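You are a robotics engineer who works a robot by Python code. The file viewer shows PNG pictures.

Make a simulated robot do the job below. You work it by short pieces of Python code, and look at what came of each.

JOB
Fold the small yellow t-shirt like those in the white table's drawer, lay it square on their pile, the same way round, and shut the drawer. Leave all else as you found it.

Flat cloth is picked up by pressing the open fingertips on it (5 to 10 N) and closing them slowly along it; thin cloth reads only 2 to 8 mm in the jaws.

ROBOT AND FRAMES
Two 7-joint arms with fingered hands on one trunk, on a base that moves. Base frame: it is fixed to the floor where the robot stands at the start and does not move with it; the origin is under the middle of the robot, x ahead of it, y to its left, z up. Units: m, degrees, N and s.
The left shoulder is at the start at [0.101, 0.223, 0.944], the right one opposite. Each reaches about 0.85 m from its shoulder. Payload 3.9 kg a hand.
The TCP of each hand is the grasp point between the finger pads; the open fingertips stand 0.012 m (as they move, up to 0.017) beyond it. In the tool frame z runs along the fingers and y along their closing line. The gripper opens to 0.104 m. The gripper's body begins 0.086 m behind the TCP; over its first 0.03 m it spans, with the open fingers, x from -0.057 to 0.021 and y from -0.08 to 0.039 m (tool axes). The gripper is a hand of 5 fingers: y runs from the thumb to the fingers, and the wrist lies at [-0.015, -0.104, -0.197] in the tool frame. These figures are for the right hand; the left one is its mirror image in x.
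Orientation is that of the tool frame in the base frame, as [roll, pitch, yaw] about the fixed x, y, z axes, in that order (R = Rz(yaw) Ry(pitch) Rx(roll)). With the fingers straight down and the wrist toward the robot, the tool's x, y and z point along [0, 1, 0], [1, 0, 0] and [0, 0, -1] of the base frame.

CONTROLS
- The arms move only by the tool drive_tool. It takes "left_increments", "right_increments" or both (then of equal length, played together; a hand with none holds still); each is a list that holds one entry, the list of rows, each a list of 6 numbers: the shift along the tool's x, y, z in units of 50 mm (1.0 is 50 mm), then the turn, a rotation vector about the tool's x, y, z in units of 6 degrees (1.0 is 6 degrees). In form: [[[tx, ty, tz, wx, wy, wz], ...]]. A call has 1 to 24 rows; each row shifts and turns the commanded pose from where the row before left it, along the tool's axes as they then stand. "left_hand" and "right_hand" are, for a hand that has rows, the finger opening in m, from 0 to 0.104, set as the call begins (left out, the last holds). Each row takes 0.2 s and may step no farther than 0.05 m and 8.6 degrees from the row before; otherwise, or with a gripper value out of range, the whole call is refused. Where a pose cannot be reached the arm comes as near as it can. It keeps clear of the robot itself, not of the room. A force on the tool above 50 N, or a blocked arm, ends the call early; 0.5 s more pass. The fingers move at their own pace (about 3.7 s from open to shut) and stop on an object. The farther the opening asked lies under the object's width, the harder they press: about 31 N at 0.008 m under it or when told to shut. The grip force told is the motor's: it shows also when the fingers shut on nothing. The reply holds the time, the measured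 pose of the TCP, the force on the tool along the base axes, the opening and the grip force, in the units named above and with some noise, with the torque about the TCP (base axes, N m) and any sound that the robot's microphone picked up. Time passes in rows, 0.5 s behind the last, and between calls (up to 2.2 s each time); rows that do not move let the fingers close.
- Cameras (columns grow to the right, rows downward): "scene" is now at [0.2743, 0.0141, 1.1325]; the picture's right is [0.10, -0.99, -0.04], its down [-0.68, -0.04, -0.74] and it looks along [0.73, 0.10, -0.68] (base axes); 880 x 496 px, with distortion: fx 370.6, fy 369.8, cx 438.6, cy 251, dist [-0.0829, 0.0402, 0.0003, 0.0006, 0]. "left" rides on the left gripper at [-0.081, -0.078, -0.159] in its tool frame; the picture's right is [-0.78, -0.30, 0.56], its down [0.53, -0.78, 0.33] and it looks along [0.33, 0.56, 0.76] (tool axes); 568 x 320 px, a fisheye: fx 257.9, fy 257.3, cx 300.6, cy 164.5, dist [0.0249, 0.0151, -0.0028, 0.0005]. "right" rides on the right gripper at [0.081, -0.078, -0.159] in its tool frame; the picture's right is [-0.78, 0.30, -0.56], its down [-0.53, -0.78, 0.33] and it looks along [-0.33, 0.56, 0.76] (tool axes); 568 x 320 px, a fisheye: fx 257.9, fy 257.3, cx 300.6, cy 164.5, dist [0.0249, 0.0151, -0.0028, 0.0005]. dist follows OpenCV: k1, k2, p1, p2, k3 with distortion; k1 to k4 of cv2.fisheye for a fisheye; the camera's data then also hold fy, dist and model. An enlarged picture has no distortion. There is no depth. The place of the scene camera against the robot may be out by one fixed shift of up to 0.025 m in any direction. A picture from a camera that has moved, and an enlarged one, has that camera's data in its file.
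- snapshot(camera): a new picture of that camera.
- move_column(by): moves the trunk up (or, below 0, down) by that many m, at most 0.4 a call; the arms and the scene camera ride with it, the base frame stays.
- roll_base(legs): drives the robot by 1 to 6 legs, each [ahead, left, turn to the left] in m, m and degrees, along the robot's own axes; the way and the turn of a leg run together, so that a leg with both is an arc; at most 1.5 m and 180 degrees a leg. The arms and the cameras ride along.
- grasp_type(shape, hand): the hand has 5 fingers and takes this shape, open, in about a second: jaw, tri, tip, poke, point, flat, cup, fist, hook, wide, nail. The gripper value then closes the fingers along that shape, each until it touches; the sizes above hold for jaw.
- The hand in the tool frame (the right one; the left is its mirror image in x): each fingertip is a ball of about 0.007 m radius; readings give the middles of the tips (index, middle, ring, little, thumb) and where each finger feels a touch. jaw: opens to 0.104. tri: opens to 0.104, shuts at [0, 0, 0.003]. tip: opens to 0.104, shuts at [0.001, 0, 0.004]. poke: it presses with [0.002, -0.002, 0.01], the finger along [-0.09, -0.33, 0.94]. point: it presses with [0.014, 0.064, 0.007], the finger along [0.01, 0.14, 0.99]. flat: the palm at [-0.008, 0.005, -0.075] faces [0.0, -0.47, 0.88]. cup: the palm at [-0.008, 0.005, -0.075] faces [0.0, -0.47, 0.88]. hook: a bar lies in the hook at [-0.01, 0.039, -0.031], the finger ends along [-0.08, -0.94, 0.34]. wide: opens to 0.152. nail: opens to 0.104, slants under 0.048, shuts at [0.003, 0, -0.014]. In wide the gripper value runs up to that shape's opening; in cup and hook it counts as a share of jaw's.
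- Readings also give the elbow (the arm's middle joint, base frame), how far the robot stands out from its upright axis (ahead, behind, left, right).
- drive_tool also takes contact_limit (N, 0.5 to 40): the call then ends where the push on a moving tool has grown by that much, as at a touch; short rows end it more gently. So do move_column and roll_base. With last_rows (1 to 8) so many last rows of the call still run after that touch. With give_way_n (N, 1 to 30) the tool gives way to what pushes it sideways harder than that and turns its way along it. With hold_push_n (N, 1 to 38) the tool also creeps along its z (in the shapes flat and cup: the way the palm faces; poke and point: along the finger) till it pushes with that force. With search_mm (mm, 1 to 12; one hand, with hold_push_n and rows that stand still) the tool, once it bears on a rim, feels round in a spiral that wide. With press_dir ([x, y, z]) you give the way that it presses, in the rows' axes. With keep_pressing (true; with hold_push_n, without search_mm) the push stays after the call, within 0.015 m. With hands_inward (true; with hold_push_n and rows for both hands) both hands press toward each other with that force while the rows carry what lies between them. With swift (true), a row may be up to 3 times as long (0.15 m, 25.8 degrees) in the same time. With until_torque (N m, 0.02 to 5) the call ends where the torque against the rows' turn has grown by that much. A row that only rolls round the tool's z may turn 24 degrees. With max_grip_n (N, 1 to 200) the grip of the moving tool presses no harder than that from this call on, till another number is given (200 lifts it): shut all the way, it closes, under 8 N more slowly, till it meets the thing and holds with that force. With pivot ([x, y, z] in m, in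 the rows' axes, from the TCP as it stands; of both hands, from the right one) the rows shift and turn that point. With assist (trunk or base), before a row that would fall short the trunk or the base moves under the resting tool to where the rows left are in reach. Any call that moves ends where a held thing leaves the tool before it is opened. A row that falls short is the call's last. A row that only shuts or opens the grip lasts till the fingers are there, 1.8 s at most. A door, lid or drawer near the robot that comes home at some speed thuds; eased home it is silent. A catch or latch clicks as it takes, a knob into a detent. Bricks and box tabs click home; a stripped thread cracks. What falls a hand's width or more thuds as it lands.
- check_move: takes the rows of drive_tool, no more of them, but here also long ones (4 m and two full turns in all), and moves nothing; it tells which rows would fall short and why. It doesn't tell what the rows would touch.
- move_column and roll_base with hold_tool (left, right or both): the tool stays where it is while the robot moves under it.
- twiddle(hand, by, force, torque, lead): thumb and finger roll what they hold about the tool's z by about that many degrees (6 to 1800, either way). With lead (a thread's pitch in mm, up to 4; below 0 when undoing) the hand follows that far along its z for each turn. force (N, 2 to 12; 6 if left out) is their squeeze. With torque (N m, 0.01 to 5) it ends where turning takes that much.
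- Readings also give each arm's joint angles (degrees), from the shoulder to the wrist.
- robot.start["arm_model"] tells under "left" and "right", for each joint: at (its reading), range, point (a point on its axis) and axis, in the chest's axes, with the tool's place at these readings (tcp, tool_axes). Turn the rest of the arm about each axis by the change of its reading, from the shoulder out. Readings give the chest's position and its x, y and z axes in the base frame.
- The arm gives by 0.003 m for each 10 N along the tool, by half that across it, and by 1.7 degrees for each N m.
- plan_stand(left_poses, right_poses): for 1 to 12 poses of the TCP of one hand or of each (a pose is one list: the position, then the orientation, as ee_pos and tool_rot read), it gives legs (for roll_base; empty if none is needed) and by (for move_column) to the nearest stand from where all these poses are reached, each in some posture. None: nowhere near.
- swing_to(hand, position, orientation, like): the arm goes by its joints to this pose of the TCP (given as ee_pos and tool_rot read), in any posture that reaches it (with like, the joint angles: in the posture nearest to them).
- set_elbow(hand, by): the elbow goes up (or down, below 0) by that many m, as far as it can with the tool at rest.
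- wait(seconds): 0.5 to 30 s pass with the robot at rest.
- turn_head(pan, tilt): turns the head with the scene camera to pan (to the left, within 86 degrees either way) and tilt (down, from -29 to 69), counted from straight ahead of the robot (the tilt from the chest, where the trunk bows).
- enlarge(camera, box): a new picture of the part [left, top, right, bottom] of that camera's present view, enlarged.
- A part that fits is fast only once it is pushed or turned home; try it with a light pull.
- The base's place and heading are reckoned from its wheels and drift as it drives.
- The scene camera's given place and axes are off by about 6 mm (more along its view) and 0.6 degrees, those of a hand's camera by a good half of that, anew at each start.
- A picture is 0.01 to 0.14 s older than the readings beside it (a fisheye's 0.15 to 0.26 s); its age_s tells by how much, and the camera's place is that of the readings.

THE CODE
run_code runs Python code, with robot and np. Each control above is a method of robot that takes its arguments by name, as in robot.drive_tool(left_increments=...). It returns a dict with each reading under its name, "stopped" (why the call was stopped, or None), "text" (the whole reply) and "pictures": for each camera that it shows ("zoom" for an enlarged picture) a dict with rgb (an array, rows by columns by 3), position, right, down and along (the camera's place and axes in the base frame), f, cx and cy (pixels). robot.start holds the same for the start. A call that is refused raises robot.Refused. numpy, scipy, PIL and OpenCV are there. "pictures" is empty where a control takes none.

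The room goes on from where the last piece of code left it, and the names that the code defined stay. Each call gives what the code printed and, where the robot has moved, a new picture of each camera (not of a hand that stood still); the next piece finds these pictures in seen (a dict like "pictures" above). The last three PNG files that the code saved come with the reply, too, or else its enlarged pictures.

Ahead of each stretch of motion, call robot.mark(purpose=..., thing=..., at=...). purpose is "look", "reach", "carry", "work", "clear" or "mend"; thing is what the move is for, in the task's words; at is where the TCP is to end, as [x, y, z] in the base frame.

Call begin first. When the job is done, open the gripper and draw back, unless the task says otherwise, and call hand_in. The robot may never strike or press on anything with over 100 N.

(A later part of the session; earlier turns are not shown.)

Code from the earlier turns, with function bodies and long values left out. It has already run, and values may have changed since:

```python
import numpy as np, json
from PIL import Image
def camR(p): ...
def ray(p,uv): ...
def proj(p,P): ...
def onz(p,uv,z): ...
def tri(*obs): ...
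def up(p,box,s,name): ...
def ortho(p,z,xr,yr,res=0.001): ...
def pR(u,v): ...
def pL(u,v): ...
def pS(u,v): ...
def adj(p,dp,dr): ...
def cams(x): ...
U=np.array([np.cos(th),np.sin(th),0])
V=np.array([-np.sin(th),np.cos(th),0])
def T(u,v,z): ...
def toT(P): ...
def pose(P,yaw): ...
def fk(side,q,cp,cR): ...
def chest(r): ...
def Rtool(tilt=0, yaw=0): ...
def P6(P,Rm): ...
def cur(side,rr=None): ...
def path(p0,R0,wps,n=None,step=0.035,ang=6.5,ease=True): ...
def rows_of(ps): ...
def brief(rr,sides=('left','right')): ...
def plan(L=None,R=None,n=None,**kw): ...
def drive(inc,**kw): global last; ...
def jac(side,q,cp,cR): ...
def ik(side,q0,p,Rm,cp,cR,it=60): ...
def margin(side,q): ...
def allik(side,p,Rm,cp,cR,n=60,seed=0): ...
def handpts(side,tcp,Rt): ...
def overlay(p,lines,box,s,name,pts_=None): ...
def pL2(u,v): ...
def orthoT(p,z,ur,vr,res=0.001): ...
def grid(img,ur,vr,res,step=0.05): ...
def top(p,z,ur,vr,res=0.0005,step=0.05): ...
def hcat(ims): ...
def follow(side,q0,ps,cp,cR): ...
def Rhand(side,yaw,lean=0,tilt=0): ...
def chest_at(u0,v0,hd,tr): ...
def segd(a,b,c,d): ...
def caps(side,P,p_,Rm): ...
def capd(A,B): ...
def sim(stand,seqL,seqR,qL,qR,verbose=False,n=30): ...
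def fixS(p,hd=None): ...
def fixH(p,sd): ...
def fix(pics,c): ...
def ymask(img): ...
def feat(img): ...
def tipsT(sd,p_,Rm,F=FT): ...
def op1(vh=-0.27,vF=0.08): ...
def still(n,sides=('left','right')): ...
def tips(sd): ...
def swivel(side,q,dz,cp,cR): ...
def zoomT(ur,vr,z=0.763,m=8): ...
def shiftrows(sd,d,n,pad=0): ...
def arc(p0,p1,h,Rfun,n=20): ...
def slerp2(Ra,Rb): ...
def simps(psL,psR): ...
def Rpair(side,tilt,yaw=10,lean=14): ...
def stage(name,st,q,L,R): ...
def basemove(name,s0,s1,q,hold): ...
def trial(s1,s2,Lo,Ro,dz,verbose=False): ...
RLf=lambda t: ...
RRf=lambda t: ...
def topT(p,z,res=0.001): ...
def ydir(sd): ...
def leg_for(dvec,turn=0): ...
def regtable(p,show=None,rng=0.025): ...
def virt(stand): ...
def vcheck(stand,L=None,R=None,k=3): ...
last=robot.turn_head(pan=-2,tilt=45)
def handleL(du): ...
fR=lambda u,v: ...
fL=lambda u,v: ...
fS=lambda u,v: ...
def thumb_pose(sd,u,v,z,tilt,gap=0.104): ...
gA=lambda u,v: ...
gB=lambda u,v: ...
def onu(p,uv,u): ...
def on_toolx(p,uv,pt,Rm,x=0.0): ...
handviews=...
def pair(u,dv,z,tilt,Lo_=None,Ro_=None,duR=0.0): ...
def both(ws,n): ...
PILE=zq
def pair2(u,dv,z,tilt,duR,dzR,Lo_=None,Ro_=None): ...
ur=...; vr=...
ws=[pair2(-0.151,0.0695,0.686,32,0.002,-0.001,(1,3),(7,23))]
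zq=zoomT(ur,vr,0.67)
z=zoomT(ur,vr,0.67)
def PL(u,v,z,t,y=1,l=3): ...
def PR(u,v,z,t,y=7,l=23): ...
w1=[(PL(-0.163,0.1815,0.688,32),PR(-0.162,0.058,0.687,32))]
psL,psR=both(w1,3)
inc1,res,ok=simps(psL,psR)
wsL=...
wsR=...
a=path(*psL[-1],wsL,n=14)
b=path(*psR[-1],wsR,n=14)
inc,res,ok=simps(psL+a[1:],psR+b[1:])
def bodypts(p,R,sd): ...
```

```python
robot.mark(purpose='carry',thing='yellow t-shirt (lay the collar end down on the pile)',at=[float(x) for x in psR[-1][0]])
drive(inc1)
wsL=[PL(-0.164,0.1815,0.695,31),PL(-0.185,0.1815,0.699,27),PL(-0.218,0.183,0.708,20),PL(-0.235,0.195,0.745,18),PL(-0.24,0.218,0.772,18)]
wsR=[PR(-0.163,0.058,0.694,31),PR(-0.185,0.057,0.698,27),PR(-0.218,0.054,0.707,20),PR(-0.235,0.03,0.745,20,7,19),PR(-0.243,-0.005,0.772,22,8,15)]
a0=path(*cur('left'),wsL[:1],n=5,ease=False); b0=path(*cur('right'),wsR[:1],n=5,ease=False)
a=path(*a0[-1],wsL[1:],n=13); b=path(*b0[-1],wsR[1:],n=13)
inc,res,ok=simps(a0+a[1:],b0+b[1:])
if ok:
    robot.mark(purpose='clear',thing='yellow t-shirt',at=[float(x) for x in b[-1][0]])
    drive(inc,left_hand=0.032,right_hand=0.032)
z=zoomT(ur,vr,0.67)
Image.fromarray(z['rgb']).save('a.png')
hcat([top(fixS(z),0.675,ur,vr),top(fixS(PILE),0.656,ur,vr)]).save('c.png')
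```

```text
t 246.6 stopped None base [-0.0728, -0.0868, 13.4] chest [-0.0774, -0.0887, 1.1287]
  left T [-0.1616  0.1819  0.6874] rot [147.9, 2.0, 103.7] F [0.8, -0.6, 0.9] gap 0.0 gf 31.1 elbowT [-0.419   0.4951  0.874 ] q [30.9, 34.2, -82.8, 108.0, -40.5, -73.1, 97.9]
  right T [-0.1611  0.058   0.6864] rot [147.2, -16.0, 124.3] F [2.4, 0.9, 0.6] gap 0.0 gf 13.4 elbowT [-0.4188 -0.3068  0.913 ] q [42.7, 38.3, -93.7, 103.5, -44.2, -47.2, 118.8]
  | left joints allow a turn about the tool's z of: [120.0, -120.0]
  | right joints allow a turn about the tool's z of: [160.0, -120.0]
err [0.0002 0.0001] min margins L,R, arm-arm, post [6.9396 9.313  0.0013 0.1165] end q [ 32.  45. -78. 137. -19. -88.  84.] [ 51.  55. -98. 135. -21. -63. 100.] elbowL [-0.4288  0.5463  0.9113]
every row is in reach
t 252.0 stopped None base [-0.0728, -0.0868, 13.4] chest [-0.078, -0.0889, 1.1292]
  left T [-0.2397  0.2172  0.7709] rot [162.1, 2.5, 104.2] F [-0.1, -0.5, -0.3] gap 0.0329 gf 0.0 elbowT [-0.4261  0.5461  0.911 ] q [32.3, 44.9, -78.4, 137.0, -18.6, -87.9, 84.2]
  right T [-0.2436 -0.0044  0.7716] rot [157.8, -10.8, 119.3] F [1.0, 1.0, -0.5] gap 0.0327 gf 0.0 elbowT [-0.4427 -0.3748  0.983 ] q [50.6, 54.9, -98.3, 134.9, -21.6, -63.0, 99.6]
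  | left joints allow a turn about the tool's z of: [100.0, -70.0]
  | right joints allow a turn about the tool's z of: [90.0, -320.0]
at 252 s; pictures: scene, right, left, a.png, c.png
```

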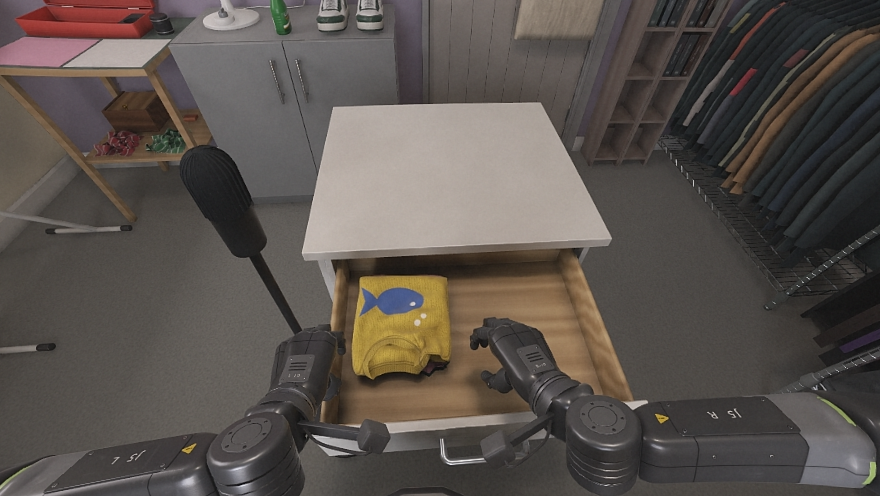

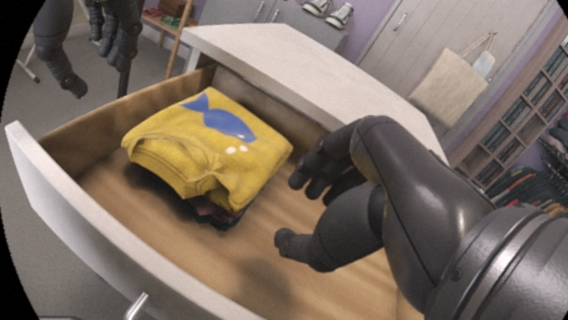

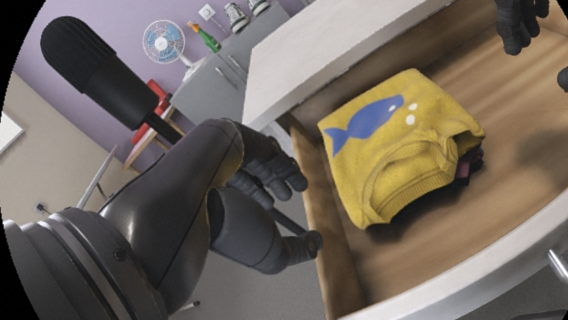

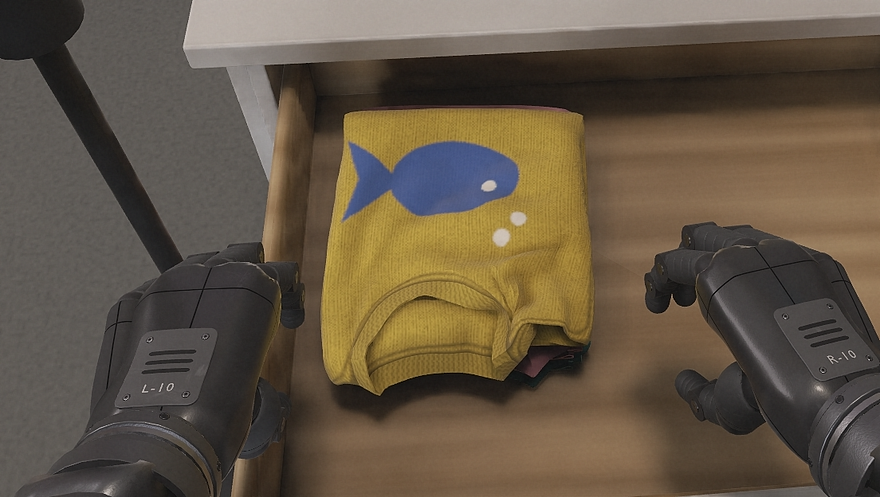

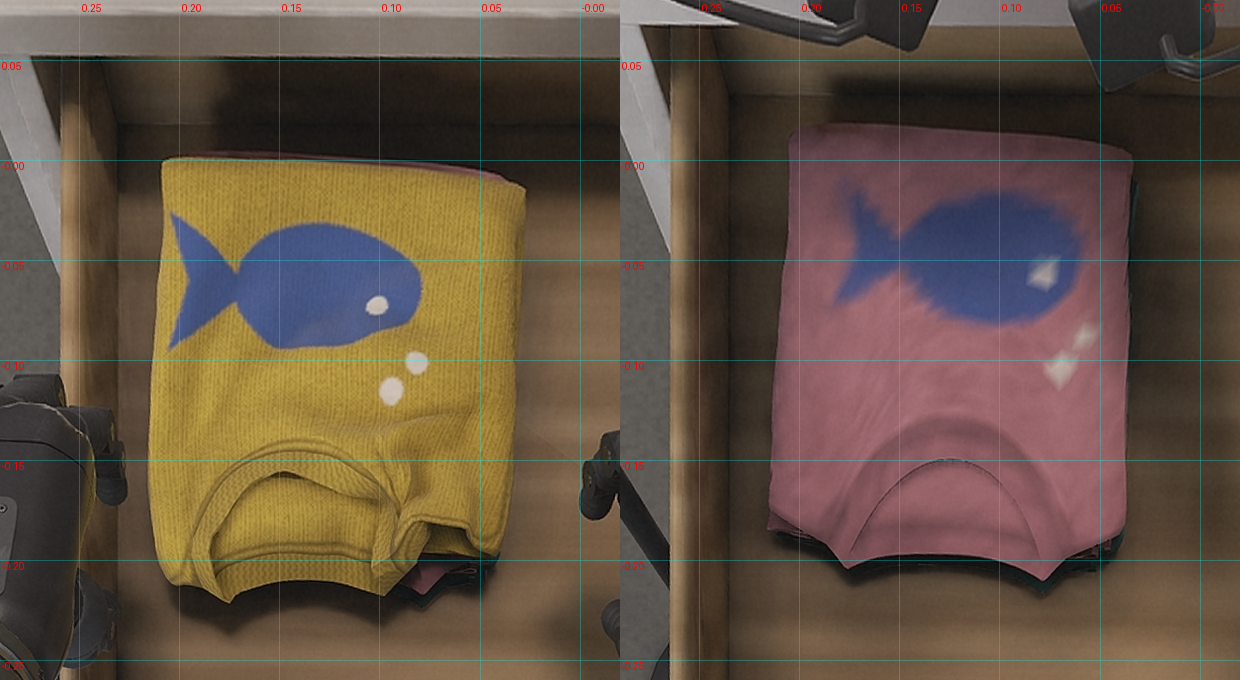

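```python
za=robot.enlarge(camera='left',box=[305,55,505,255])['pictures']['zoom']; zb=robot.enlarge(camera='right',box=[105,60,305,260])['pictures']['zoom']
print(za['rgb'].shape,zb['rgb'].shape)
Image.fromarray(za['rgb']).save('a.png'); Image.fromarray(zb['rgb']).save('b.png')
zs=robot.enlarge(camera='scene',box=[335,262,470,397])['pictures']['zoom']
print(zs['rgb'].shape)
Image.fromarray(zs['rgb']).save('c.png')
```

```text
(568, 568, 3) (568, 568, 3)
(497, 880, 3)
at 252 s; pictures: a.png, b.png, c.png
```

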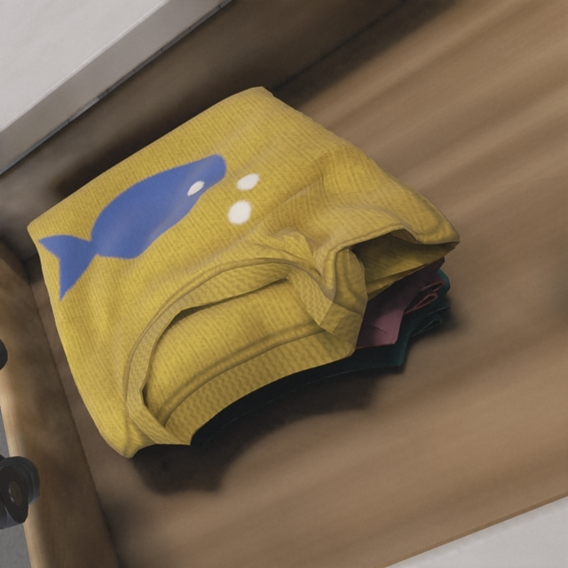

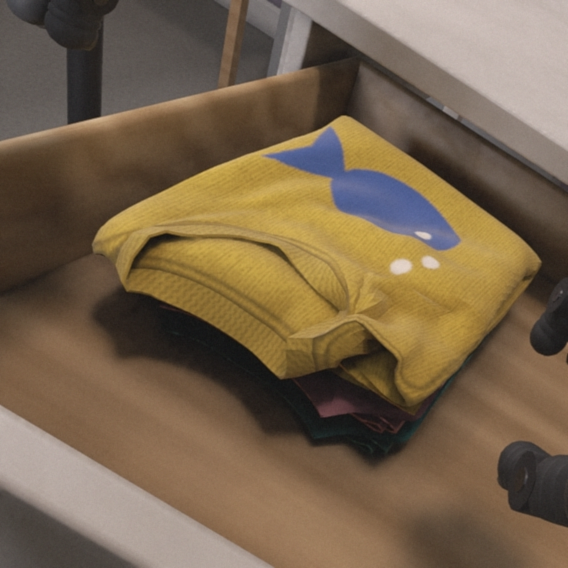

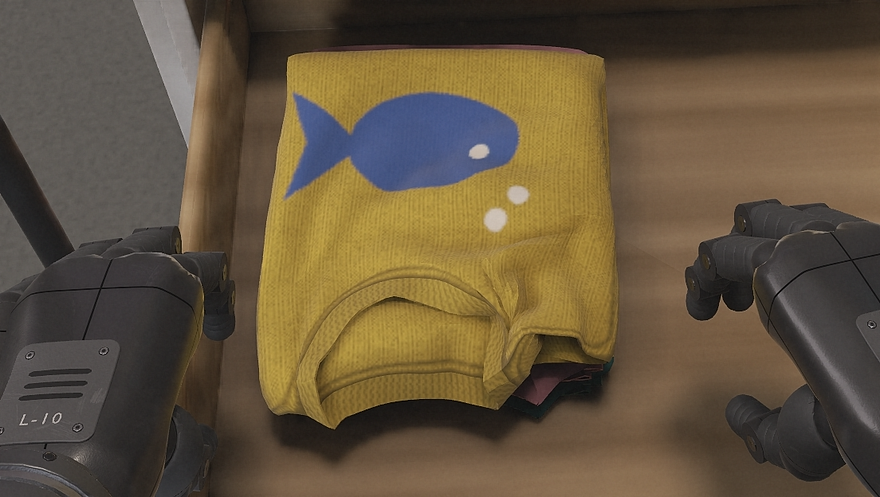

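```python
A,B,C=fixH(za,'left'),fixH(zb,'right'),fixS(zs)
pts={'bubble1':((239,212),(400,267),(495,219)),'bubble2':((248,182),(430,263),(517,195)),'eye':((196,188),(423,236),(479,151)),
'tailtop':((38,240),(331,126),(293,93)),'tailbot':((61,300),(265,155),(285,199)),
'farL':((27,226),(344,116),(288,56)),'farR':((262,87),(541,264),(604,57)),
'collarL':((190,444),(127,291),(333,429)),'collarR':((353,355),(281,378),(499,409)),
'nearL':((129,457),(94,250),(275,413)),'nearR':((458,243),(410,405),(611,359)),
'pleat':((338,247),(356,315),(527,330)),'pleat2':((405,230),(399,358),(575,336)),'pinktip':((396,343),(322,416),(537,405))}
for k,(a_,b_,c_) in pts.items():
    X,e=tri((A,a_),(B,b_),(C,c_)); print(k,toT(X).round(3),e.round(4))
```

```text
bubble1 [-0.121  0.094  0.685] [0.0006 0.0004 0.0003]
bubble2 [-0.111  0.082  0.692] [0.0004 0.0007 0.0007]
eye [-0.076  0.101  0.681] [0.0004 0.0005 0.0005]
tailtop [-0.037  0.202  0.691] [0.0011 0.0011 0.0007]
tailbot [-0.101  0.204  0.686] [0.0011 0.0012 0.0006]
farL [-0.012  0.207  0.69 ] [0.0008 0.0004 0.0006]
farR [-0.012  0.026  0.673] [0.0005 0.0009 0.0009]
collarL [-0.22   0.177  0.669] [0.0002 0.0004 0.0007]
collarR [-0.215  0.098  0.666] [0.0007 0.0008 0.0013]
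nearL [-0.209  0.206  0.667] [0.0011 0.0002 0.0012]
nearR [-0.198  0.041  0.676] [0.0006 0.0004 0.0003]
pleat [-0.195  0.083  0.707] [0.0006 0.001  0.0011]
pleat2 [-0.194  0.058  0.696] [0.0013 0.0009 0.0013]
pinktip [-0.205  0.078  0.642] [0.0008 0.0002 0.0009]
at 252 s; pictures: none, as the robot has not moved
```

```python
def tipsat(p,R,sd,gap):
    s=1 if sd=='right' else -1; f=gap/0.104
    o=np.array([[0.006,0.059,0.003],[-0.011,0.059,0.004],[-0.028,0.06,0],[-0.043,0.057,-0.019],[0,-0.06,0.002]]); c=np.array([[0.006,0.007,0.004],[-0.011,0.007,0.004],[-0.027,0.008,0],[-0.042,0.01,-0.012],[0,-0.008,0.003]])
    q=(o*f+c*(1-f))*[s,1,1]
    return np.array([toT(p+R@x) for x in q])
def box(p,R,sd,gap):
    s=1 if sd=='right' else -1; yb=0.041+0.033*gap/0.104
    return np.array([toT(p+R@np.array([s*x,y,zz])) for x in (-0.058,0.024) for y in (-0.06,yb) for zz in (-0.03,-0.08)])
for (t,yl,ll,yr,lr) in ((3,18,8,18,12),(5,15,8,15,14),(3,22,6,22,10)):
    print('---',t,yl,ll,yr,lr)
    gL=PL(-0.122,0.173,0.684,t,yl,ll); gR=PR(-0.122,0.066,0.684,t,yr,lr)
    wsL=[PL(-0.16,0.185,0.745,t+4,yl*0.8,ll),PL(-0.124,0.174,0.712,t,yl,ll),gL,PL(-0.10,0.173,0.684,t,yl,ll)]
    wsR=[PR(-0.16,0.045,0.745,t+5,yr*0.85,lr),PR(-0.124,0.065,0.712,t,yr,lr),gR,PR(-0.105,0.062,0.684,t,yr,lr)]
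    a=path(*cur('left'),wsL,n=14); b=path(*cur('right'),wsR,n=14)
    inc,res,ok=simps(a,b)
    print(res[:,4].round(3))
    print(tipsat(*gL,'left',0.07).round(3)); print(tipsat(*gR,'right',0.07).round(3))
    print('max u,v', box(*wsL[-1],'left',0.07).max(0).round(3), box(*wsR[-1],'right',0.07).max(0).round(3))
print(last['left_fingertips'],last['right_fingertips'])
```

```text
--- 3 18 8 18 12
err [0.0002 0.0001] min margins L,R, arm-arm, post [7.3412 9.4672 0.0065 0.049 ] end q [ 50.  36. -77.  96.  24. -49.  60.] [  68.   30. -101.   92.   27.  -38.   76.] elbowL [-0.3484  0.4999  0.9357]
every row is in reach
[0.076 0.07  0.064 0.057 0.05  0.043 0.036 0.03  0.02  0.012 0.009 0.008 0.007 0.007 0.01 ]
[[-0.084  0.154  0.684]
 [-0.079  0.17   0.681]
 [-0.073  0.186  0.683]
 [-0.069  0.203  0.697]
 [-0.163  0.186  0.68 ]]
[[-0.084  0.085  0.684]
 [-0.079  0.07   0.68 ]
 [-0.073  0.054  0.681]
 [-0.069  0.036  0.694]
 [-0.163  0.053  0.68 ]]
max u,v [-0.022  0.257  0.769] [-0.026  0.098  0.77 ]
--- 5 15 8 15 14
err [0.0002 0.0001] min margins L,R, arm-arm, post [7.3412 9.4672 0.0032 0.0596] end q [ 48.  36. -76.  98.  18. -51.  65.] [  66.   31. -100.   93.   21.  -39.   82.] elbowL [-0.3535  0.4988  0.9294]
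every row is in reach
[0.076 0.07  0.063 0.056 0.049 0.042 0.035 0.028 0.018 0.009 0.006 0.005 0.003 0.003 0.007]
[[-0.083  0.156  0.685]
 [-0.078  0.172  0.682]
 [-0.073  0.188  0.684]
 [-0.071  0.205  0.699]
 [-0.163  0.184  0.678]]
[[-0.083  0.083  0.686]
 [-0.079  0.067  0.681]
 [-0.073  0.051  0.682]
 [-0.071  0.033  0.694]
 [-0.163  0.055  0.678]]
max u,v [-0.025  0.255  0.771] [-0.029  0.094  0.772]
--- 3 22 6 22 10
err [0.0001 0.0001] min margins L,R, arm-arm, post [7.3412 9.4672 0.0084 0.0468] end q [ 51.  36. -78.  96.  25. -49.  55.] [  70.   29. -103.   91.   29.  -37.   72.] elbowL [-0.3442  0.4996  0.9401]
every row is in reach
[0.076 0.07  0.064 0.057 0.05  0.043 0.036 0.029 0.021 0.013 0.01  0.009 0.008 0.009 0.012]
[[-0.085  0.151  0.683]
 [-0.079  0.167  0.681]
 [-0.072  0.182  0.684]
 [-0.068  0.198  0.699]
 [-0.162  0.189  0.68 ]]
[[-0.085  0.088  0.684]
 [-0.079  0.072  0.68 ]
 [-0.072  0.057  0.682]
 [-0.067  0.04   0.696]
 [-0.162  0.05   0.68 ]]
max u,v [-0.02   0.257  0.769] [-0.024  0.103  0.77 ]
[[-0.0057, 0.0228, 0.0039], [0.011, 0.0238, 0.0046], [0.0276, 0.0232, 0.0001], [0.0429, 0.0267, -0.0116], [-0.0004, -0.0236, 0.0029]] [[0.0062, 0.0229, 0.0046], [-0.0108, 0.0238, 0.0044], [-0.0265, 0.0238, -0.0008], [-0.042, 0.026, -0.0115], [0.0001, -0.0237, 0.0036]]
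at 252 s; pictures: scene
```

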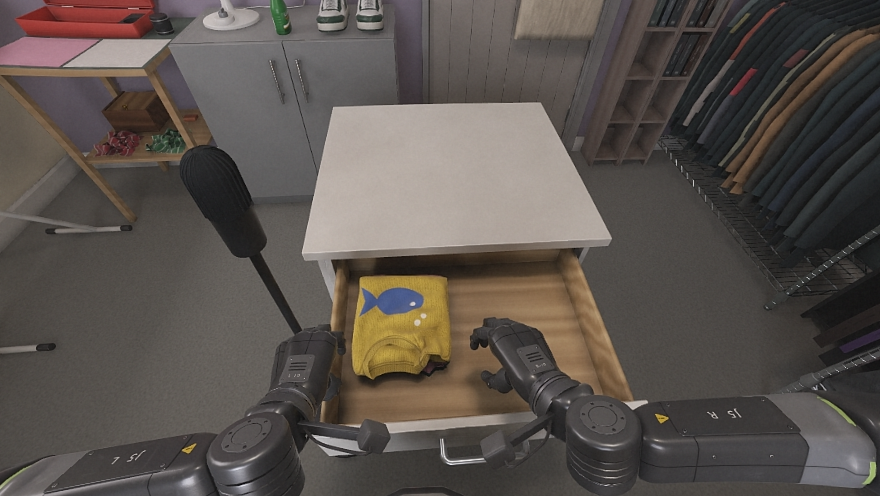

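```python
oL=(3,19,6); oR=(3,19,12)
gL=PL(-0.122,0.171,0.682,*oL); gR=PR(-0.124,0.064,0.682,*oR)
wsL=[PL(-0.16,0.183,0.745,7,15,6),PL(-0.124,0.172,0.714,*oL)]
wsR=[PR(-0.162,0.045,0.745,8,16,12),PR(-0.126,0.063,0.714,*oR)]
a=path(*cur('left'),wsL,n=9,ease=False); b=path(*cur('right'),wsR,n=9,ease=False)
def down(ps,g,fr): 
    p,R=ps[-1]; return ps+[(p+(g[0]-p)*f,g[1]) for f in fr]
fr=[0.3,0.55,0.75,0.9,1,1,1,1]
a=down(a,gL,fr); b=down(b,gR,fr)
inc,res,ok=simps(a,b)
if ok:
    robot.mark(purpose='reach',thing='yellow t-shirt (to pat it flat and square it on the pile)',at=[float(x) for x in gR[0]])
    drive(inc,left_hand=0.07,right_hand=0.07)
    print(last['text'])
z1=zoomT(ur,vr,0.67)
Image.fromarray(z1['rgb']).save('a.png')
za,zb=handviews()
```

```text
err [0.0002 0.0002] min margins L,R, arm-arm, post [7.3412 9.4672 0.0041 0.0642] end q [ 48.  36. -77. 101.  20. -53.  61.] [  67.   31. -101.   95.   24.  -40.   77.] elbowL [-0.3562  0.5026  0.9298]
every row is in reach
t 255.6 stopped None base [-0.0728, -0.0868, 13.4] chest [-0.0772, -0.0883, 1.129]
  left T [-0.1214  0.1713  0.6827] rot [177.2, 5.0, 87.2] F [-0.7, -0.2, 1.8] gap 0.0699 gf 0.1 elbowT [-0.3564  0.503   0.927 ] q [47.1, 36.3, -75.7, 101.3, 19.2, -54.1, 60.6]
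  right T [-0.1219  0.0639  0.6838] rot [176.7, -10.9, 125.5] F [0.0, 0.4, 4.5] gap 0.0695 gf 0.0 elbowT [-0.3291 -0.2776  0.987 ] q [66.5, 31.4, -100.6, 95.9, 23.5, -40.6, 77.5]
  | left_mean force: [-0.38, -0.02, 1.96]
  | right_mean force: [-0.03, 0.43, 4.7]
  | left joints allow a turn about the tool's z of: [40.0, -140.0]
  | right joints allow a turn about the tool's z of: [160.0, -350.0]
clock: 255.6
left_ee_pos: [0.3702, 0.1021, 0.6827]
left_tool_rot: [177.2, 5.0, 87.2]
left_wrist_force: [-0.7, -0.2, 1.8]
left_mean force: [-0.38, -0.02, 1.96]
left_moment: [0.0, -0.03, 0.01]
left_finger_gap: 0.0699
left_finger_force: 0.1
left_shape: jaw
left_fingertips: [[-0.0064, 0.0421, 0.0043], [0.0102, 0.0422, 0.004], [0.0278, 0.0422, -0.0001], [0.0432, 0.043, -0.0135], [-0.0009, -0.0436, 0.0032]]
left_joint angles: [47.1, 36.3, -75.7, 101.3, 19.2, -54.1, 60.6]
left_elbow: [0.052, 0.355, 0.927]
right_ee_pos: [0.3996, -0.0012, 0.6838]
right_tool_rot: [176.7, -10.9, 125.5]
right_wrist_force: [0.0, 0.4, 4.5]
right_mean force: [-0.03, 0.43, 4.7]
right_moment: [-0.17, 0.09, 0.02]
right_finger_gap: 0.0695
right_finger_force: 0.0
right_shape: jaw
right_fingertips: [[0.0058, 0.042, 0.0042], [-0.0104, 0.0419, 0.0043], [-0.028, 0.0432, -0.0002], [-0.0417, 0.0425, -0.0127], [0.0003, -0.0431, 0.0029]]
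right_joint angles: [66.5, 31.4, -100.6, 95.9, 23.5, -40.6, 77.5]
right_elbow: [0.296, -0.387, 0.987]
left joints allow a turn about the tool's z of: [40.0, -140.0]
right joints allow a turn about the tool's z of: [160.0, -350.0]
trunk travel left (down, up): [-0.245, 0.147]
robot x, y, heading: [-0.0728, -0.0868, 13.4]
stands out: [0.55, 0.4, 0.47, 0.45]
chest position: [-0.0772, -0.0883, 1.129]
chest axes: [[0.9693, 0.2325, -0.0796], [-0.2333, 0.9724, -0.0001], [0.0774, 0.0187, 0.9968]]
head pan, tilt: [-2.0, 45.1]
at 256 s; pictures: scene, right, left, a.png, b.png
```

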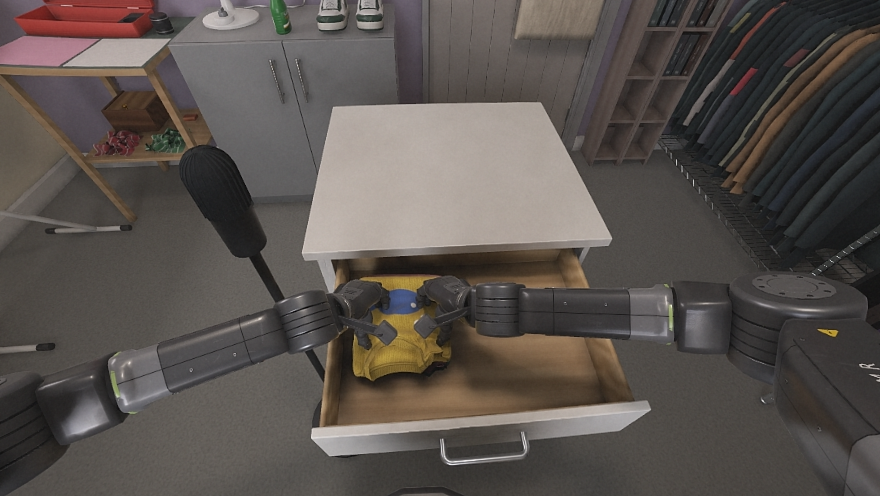

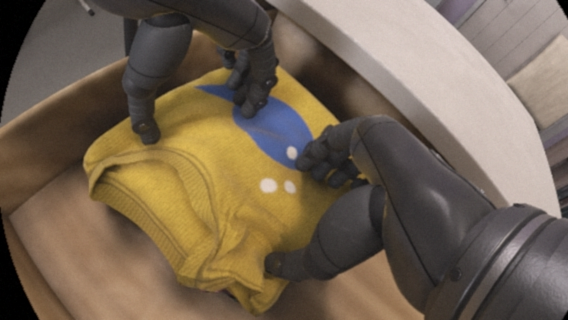

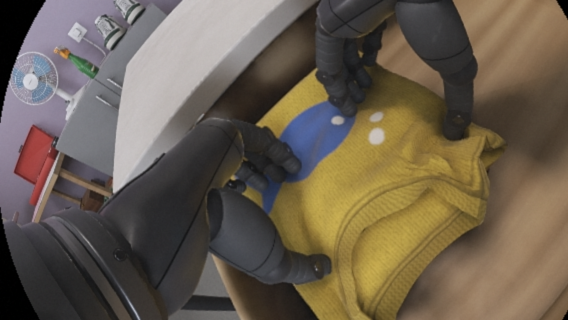

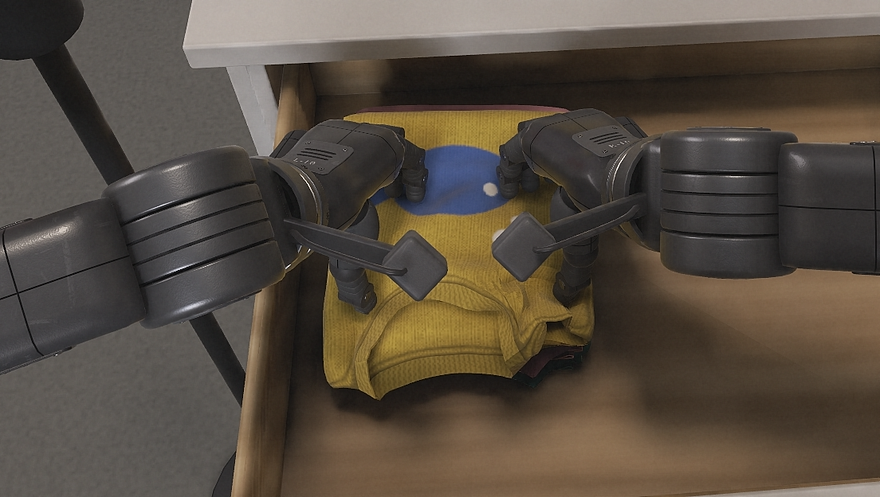

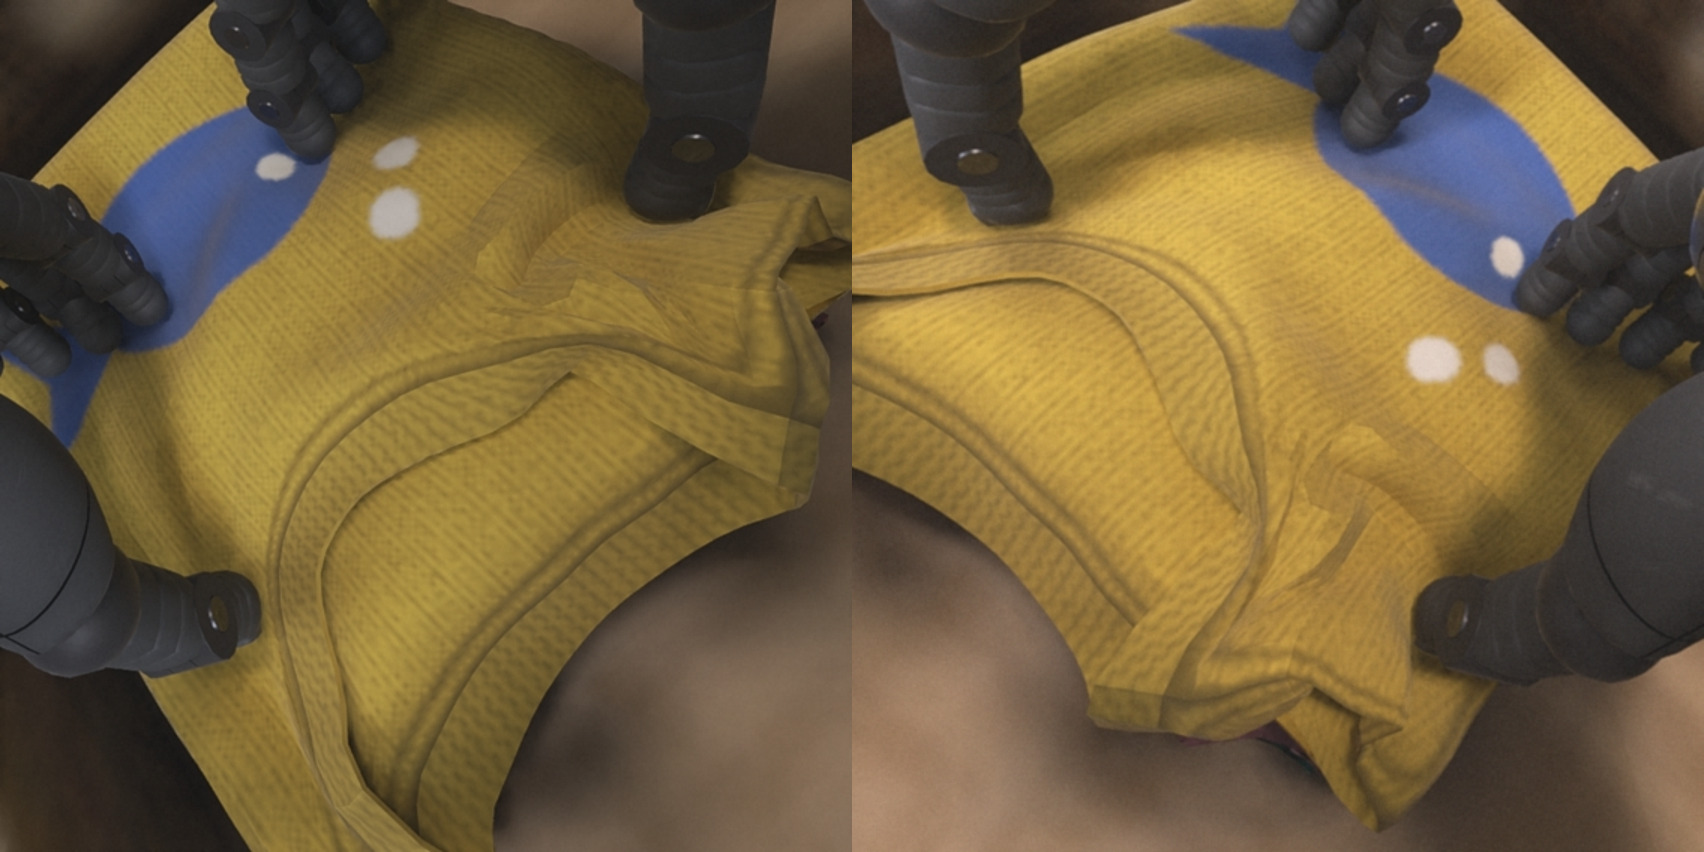

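```python
U3=np.array(U,float); V3=np.array(V,float); Zv=np.array([0,0,1.])
dL=U3*0.014; dR=U3*0.011-V3*0.002+Zv*0.002
robot.mark(purpose='work',thing='yellow t-shirt (slide it square on the pile)',at=[float(x) for x in cur('right')[0]+dR])
drive({'left_increments':[shiftrows('left',dL,5,2)],'right_increments':[shiftrows('right',dR,5,2)]})
z2=zoomT(ur,vr,0.67)
Image.fromarray(z2['rgb']).save('a.png')
hcat([top(fixS(z1),0.675,ur,vr),top(fixS(z2),0.675,ur,vr)]).save('c.png')
za,zb=handviews()
```

```text
t 258.3 stopped None base [-0.0728, -0.0868, 13.4] chest [-0.0772, -0.088, 1.1291]
  left T [-0.1075  0.1711  0.6825] rot [177.2, 5.0, 87.2] F [-1.5, 0.0, 1.9] gap 0.069 gf 0.2 elbowT [-0.3483  0.4985  0.932 ] q [49.1, 35.5, -76.7, 98.5, 21.0, -52.5, 59.9]
  right T [-0.111   0.0626  0.6845] rot [176.7, -11.0, 125.5] F [0.2, 2.2, 2.7] gap 0.0407 gf 0.3 elbowT [-0.326  -0.2744  0.99  ] q [67.3, 30.8, -100.7, 93.8, 25.5, -39.1, 76.1]
  | left_mean force: [-1.46, -0.31, 1.72]
  | right_mean force: [-0.1, 2.07, 2.91]
  | left joints allow a turn about the tool's z of: [40.0, -150.0]
  | right joints allow a turn about the tool's z of: [170.0, -130.0]
at 261 s; pictures: scene, right, left, a.png, c.png, b.png
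```

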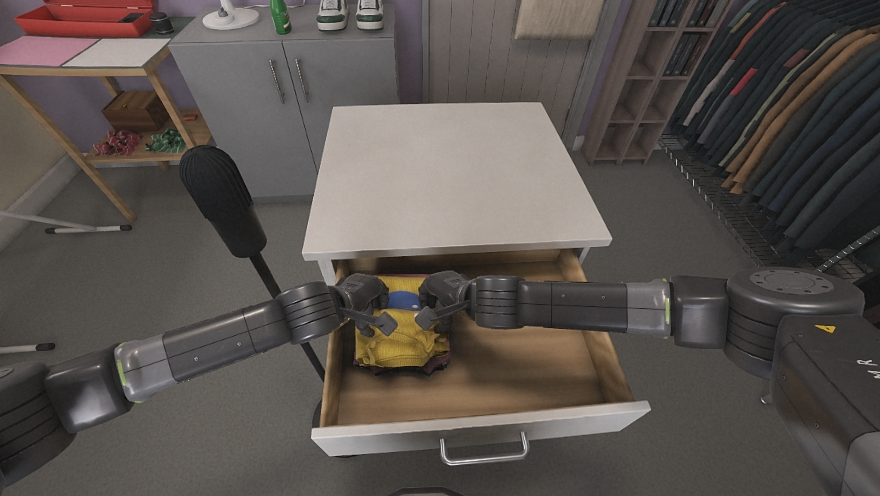

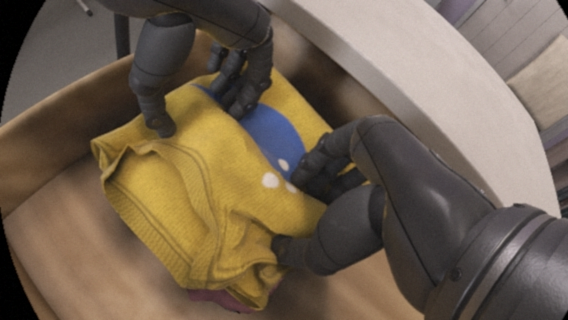

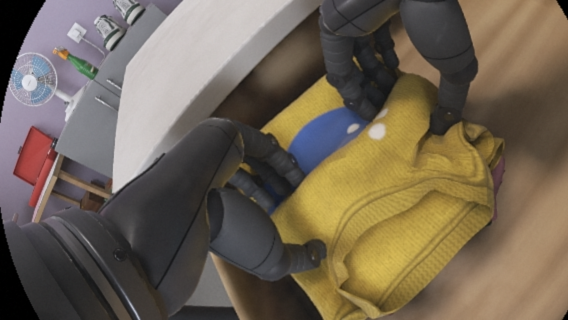

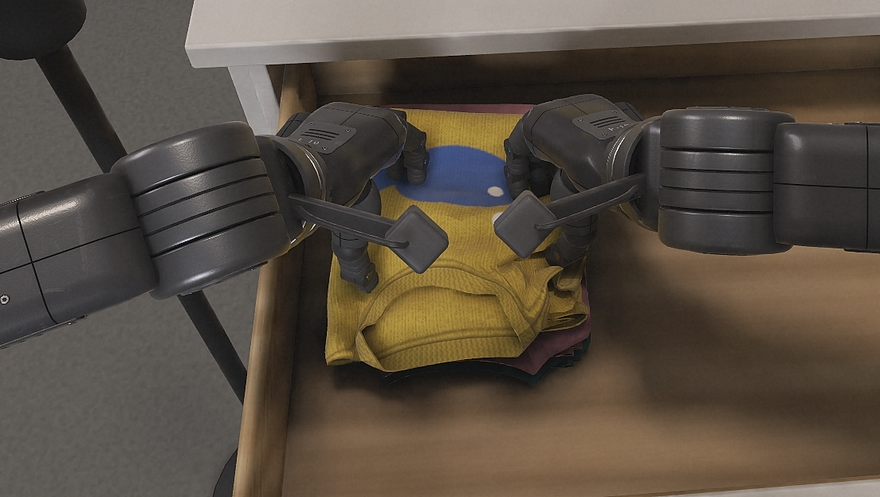

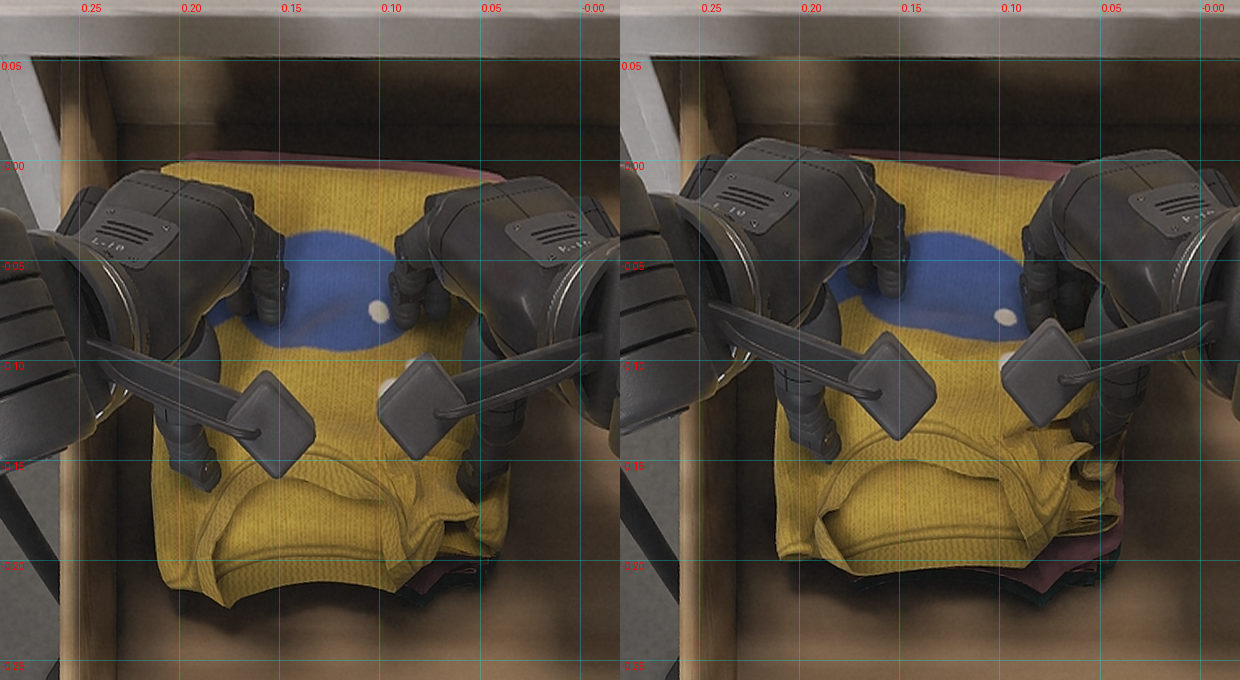

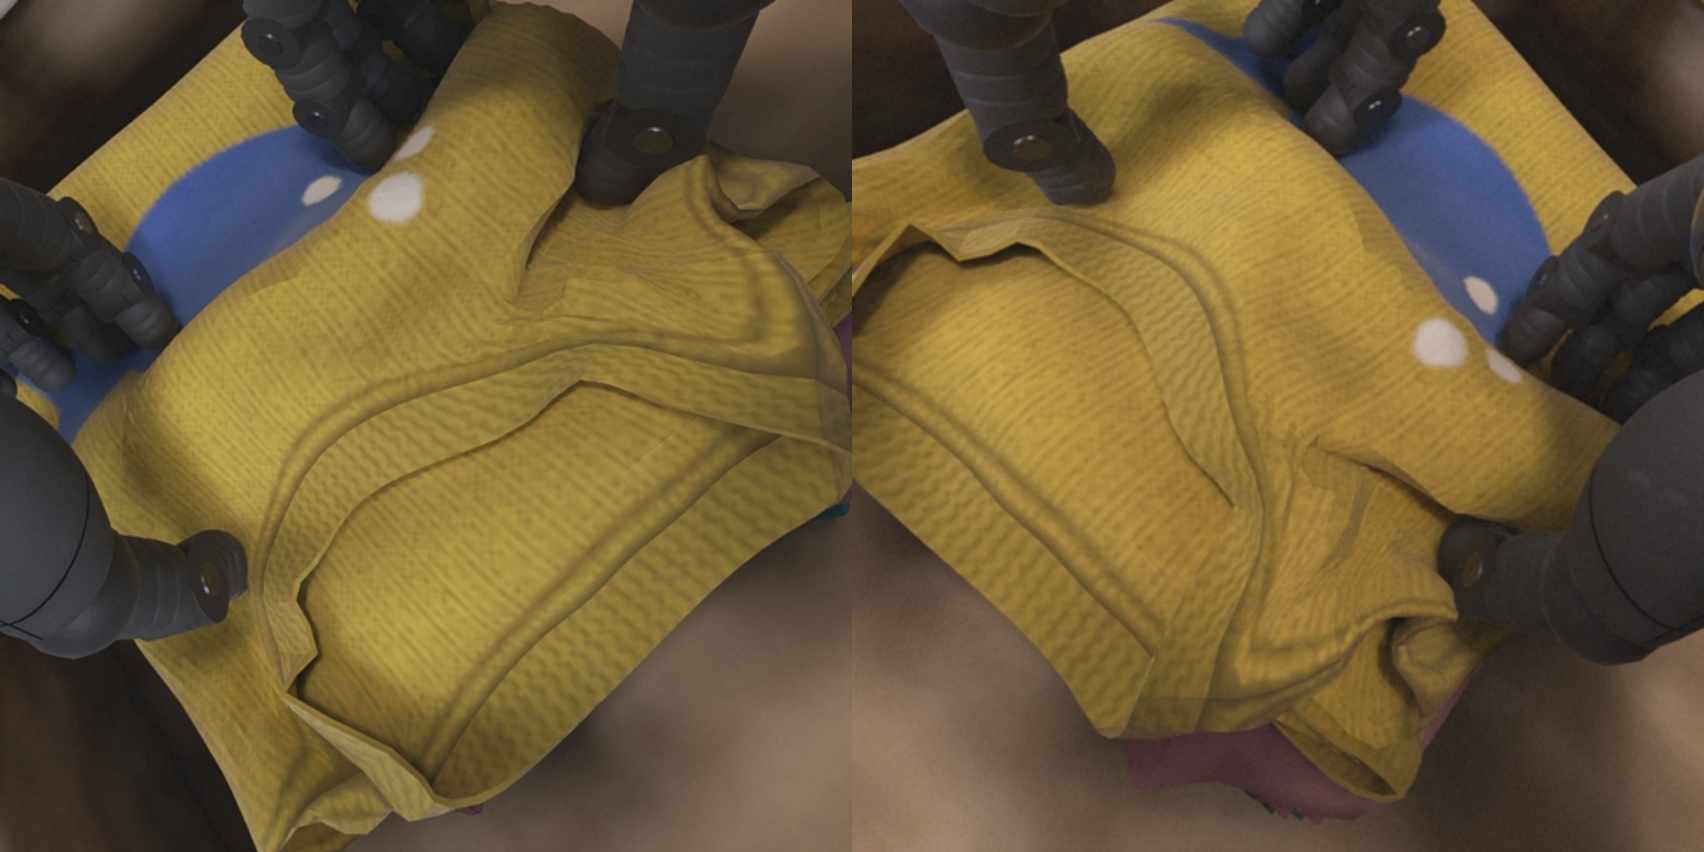

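```python
print(last['text'])
print(np.round(tips('left'),3)); print(np.round(tips('right'),3))
s=robot.snapshot(camera='scene'); print(s['text'])
```

```text
clock: 258.3
left_ee_pos: [0.3836, 0.1057, 0.6825]
left_tool_rot: [177.2, 5.0, 87.2]
left_wrist_force: [-1.5, 0.0, 1.9]
left_mean force: [-1.46, -0.31, 1.72]
left_moment: [-0.03, 0.0, -0.02]
left_finger_gap: 0.069
left_finger_force: 0.2
left_shape: jaw
left_fingertips: [[-0.0064, 0.0421, 0.0043], [0.0102, 0.0422, 0.004], [0.0274, 0.0433, 0.0001], [0.0432, 0.043, -0.0135], [-0.0009, -0.0436, 0.0032]]
left_joint angles: [49.1, 35.5, -76.7, 98.5, 21.0, -52.5, 59.9]
left_elbow: [0.061, 0.353, 0.932]
right_ee_pos: [0.4105, 0.0006, 0.6845]
right_tool_rot: [176.7, -11.0, 125.5]
right_wrist_force: [0.2, 2.2, 2.7]
right_mean force: [-0.1, 2.07, 2.91]
right_moment: [-0.12, 0.06, 0.04]
right_finger_gap: 0.0407
right_finger_force: 0.3
right_shape: jaw
right_fingertips: [[0.0065, 0.0269, 0.0046], [-0.0104, 0.0274, 0.0044], [-0.027, 0.023, 0.0004], [-0.043, 0.0231, -0.0116], [-0.0004, -0.0305, 0.0028]]
right_joint angles: [67.3, 30.8, -100.7, 93.8, 25.5, -39.1, 76.1]
right_elbow: [0.298, -0.383, 0.99]
left joints allow a turn about the tool's z of: [40.0, -150.0]
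right joints allow a turn about the tool's z of: [170.0, -130.0]
trunk travel left (down, up): [-0.245, 0.147]
robot x, y, heading: [-0.0728, -0.0868, 13.4]
stands out: [0.56, 0.4, 0.47, 0.44]
chest position: [-0.0772, -0.088, 1.1291]
chest axes: [[0.9693, 0.2326, -0.0796], [-0.2333, 0.9724, -0.0003], [0.0773, 0.0189, 0.9968]]
head pan, tilt: [-2.0, 45.1]
[[-0.07   0.151  0.681]
 [-0.064  0.167  0.68 ]
 [-0.058  0.183  0.682]
 [-0.053  0.199  0.694]
 [-0.149  0.184  0.677]]
[[-0.088  0.078  0.683]
 [-0.082  0.063  0.68 ]
 [-0.08   0.045  0.68 ]
 [-0.075  0.028  0.689]
 [-0.14   0.053  0.68 ]]
taken
at 264 s; pictures: none, as the robot has not moved
```

```python
last=robot.wait(seconds=0.5); print(last['text'])
print(np.round(tips('left'),3)); print(np.round(tips('right'),3))
za=robot.enlarge(camera='left',box=[230,0,530,300])['pictures']['zoom']; zb=robot.enlarge(camera='right',box=[70,0,370,300])['pictures']['zoom']
hcat([Image.fromarray(za['rgb']).resize((852,852)),Image.fromarray(zb['rgb']).resize((852,852))]).save('b.png')
```

```text
clock: 265.4
left_ee_pos: [0.3838, 0.1055, 0.6825]
left_tool_rot: [177.2, 5.0, 87.2]
left_wrist_force: [-0.2, -0.5, 1.7]
left_mean force: [-0.37, -0.31, 1.93]
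left_moment: [0.0, -0.01, 0.0]
left_finger_gap: 0.0423
left_finger_force: 0.9
left_shape: jaw
left_fingertips: [[-0.0064, 0.0269, 0.0038], [0.0106, 0.0279, 0.0039], [0.0276, 0.0217, 0.0], [0.0439, 0.0233, -0.0119], [-0.0011, -0.0308, 0.0023]]
left_joint angles: [49.0, 35.5, -76.7, 98.5, 20.9, -52.5, 59.9]
left_elbow: [0.061, 0.353, 0.931]
right_ee_pos: [0.4109, -0.0, 0.6843]
right_tool_rot: [176.8, -10.9, 125.5]
right_wrist_force: [0.6, 1.5, 2.9]
right_mean force: [0.53, 1.41, 2.85]
right_moment: [-0.12, 0.07, 0.03]
right_finger_gap: 0.0407
right_finger_force: 0.6
right_shape: jaw
right_fingertips: [[0.0065, 0.0269, 0.0046], [-0.0104, 0.0274, 0.0044], [-0.0271, 0.023, -0.0002], [-0.043, 0.0231, -0.0116], [-0.0004, -0.0305, 0.0028]]
right_joint angles: [67.3, 30.8, -100.7, 93.8, 25.5, -39.2, 76.1]
right_elbow: [0.298, -0.383, 0.99]
trunk travel left (down, up): [-0.245, 0.147]
robot x, y, heading: [-0.0728, -0.0868, 13.4]
stands out: [0.56, 0.4, 0.47, 0.44]
chest position: [-0.0769, -0.0881, 1.1291]
chest axes: [[0.9693, 0.2326, -0.0797], [-0.2333, 0.9724, -0.0002], [0.0775, 0.0188, 0.9968]]
head pan, tilt: [-2.0, 45.1]
[[-0.084  0.156  0.681]
 [-0.077  0.171  0.679]
 [-0.078  0.19   0.681]
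 [-0.071  0.206  0.692]
 [-0.137  0.179  0.679]]
[[-0.087  0.077  0.682]
 [-0.082  0.062  0.68 ]
 [-0.08   0.044  0.681]
 [-0.075  0.027  0.689]
 [-0.139  0.052  0.68 ]]
at 265 s; pictures: scene, b.png
```

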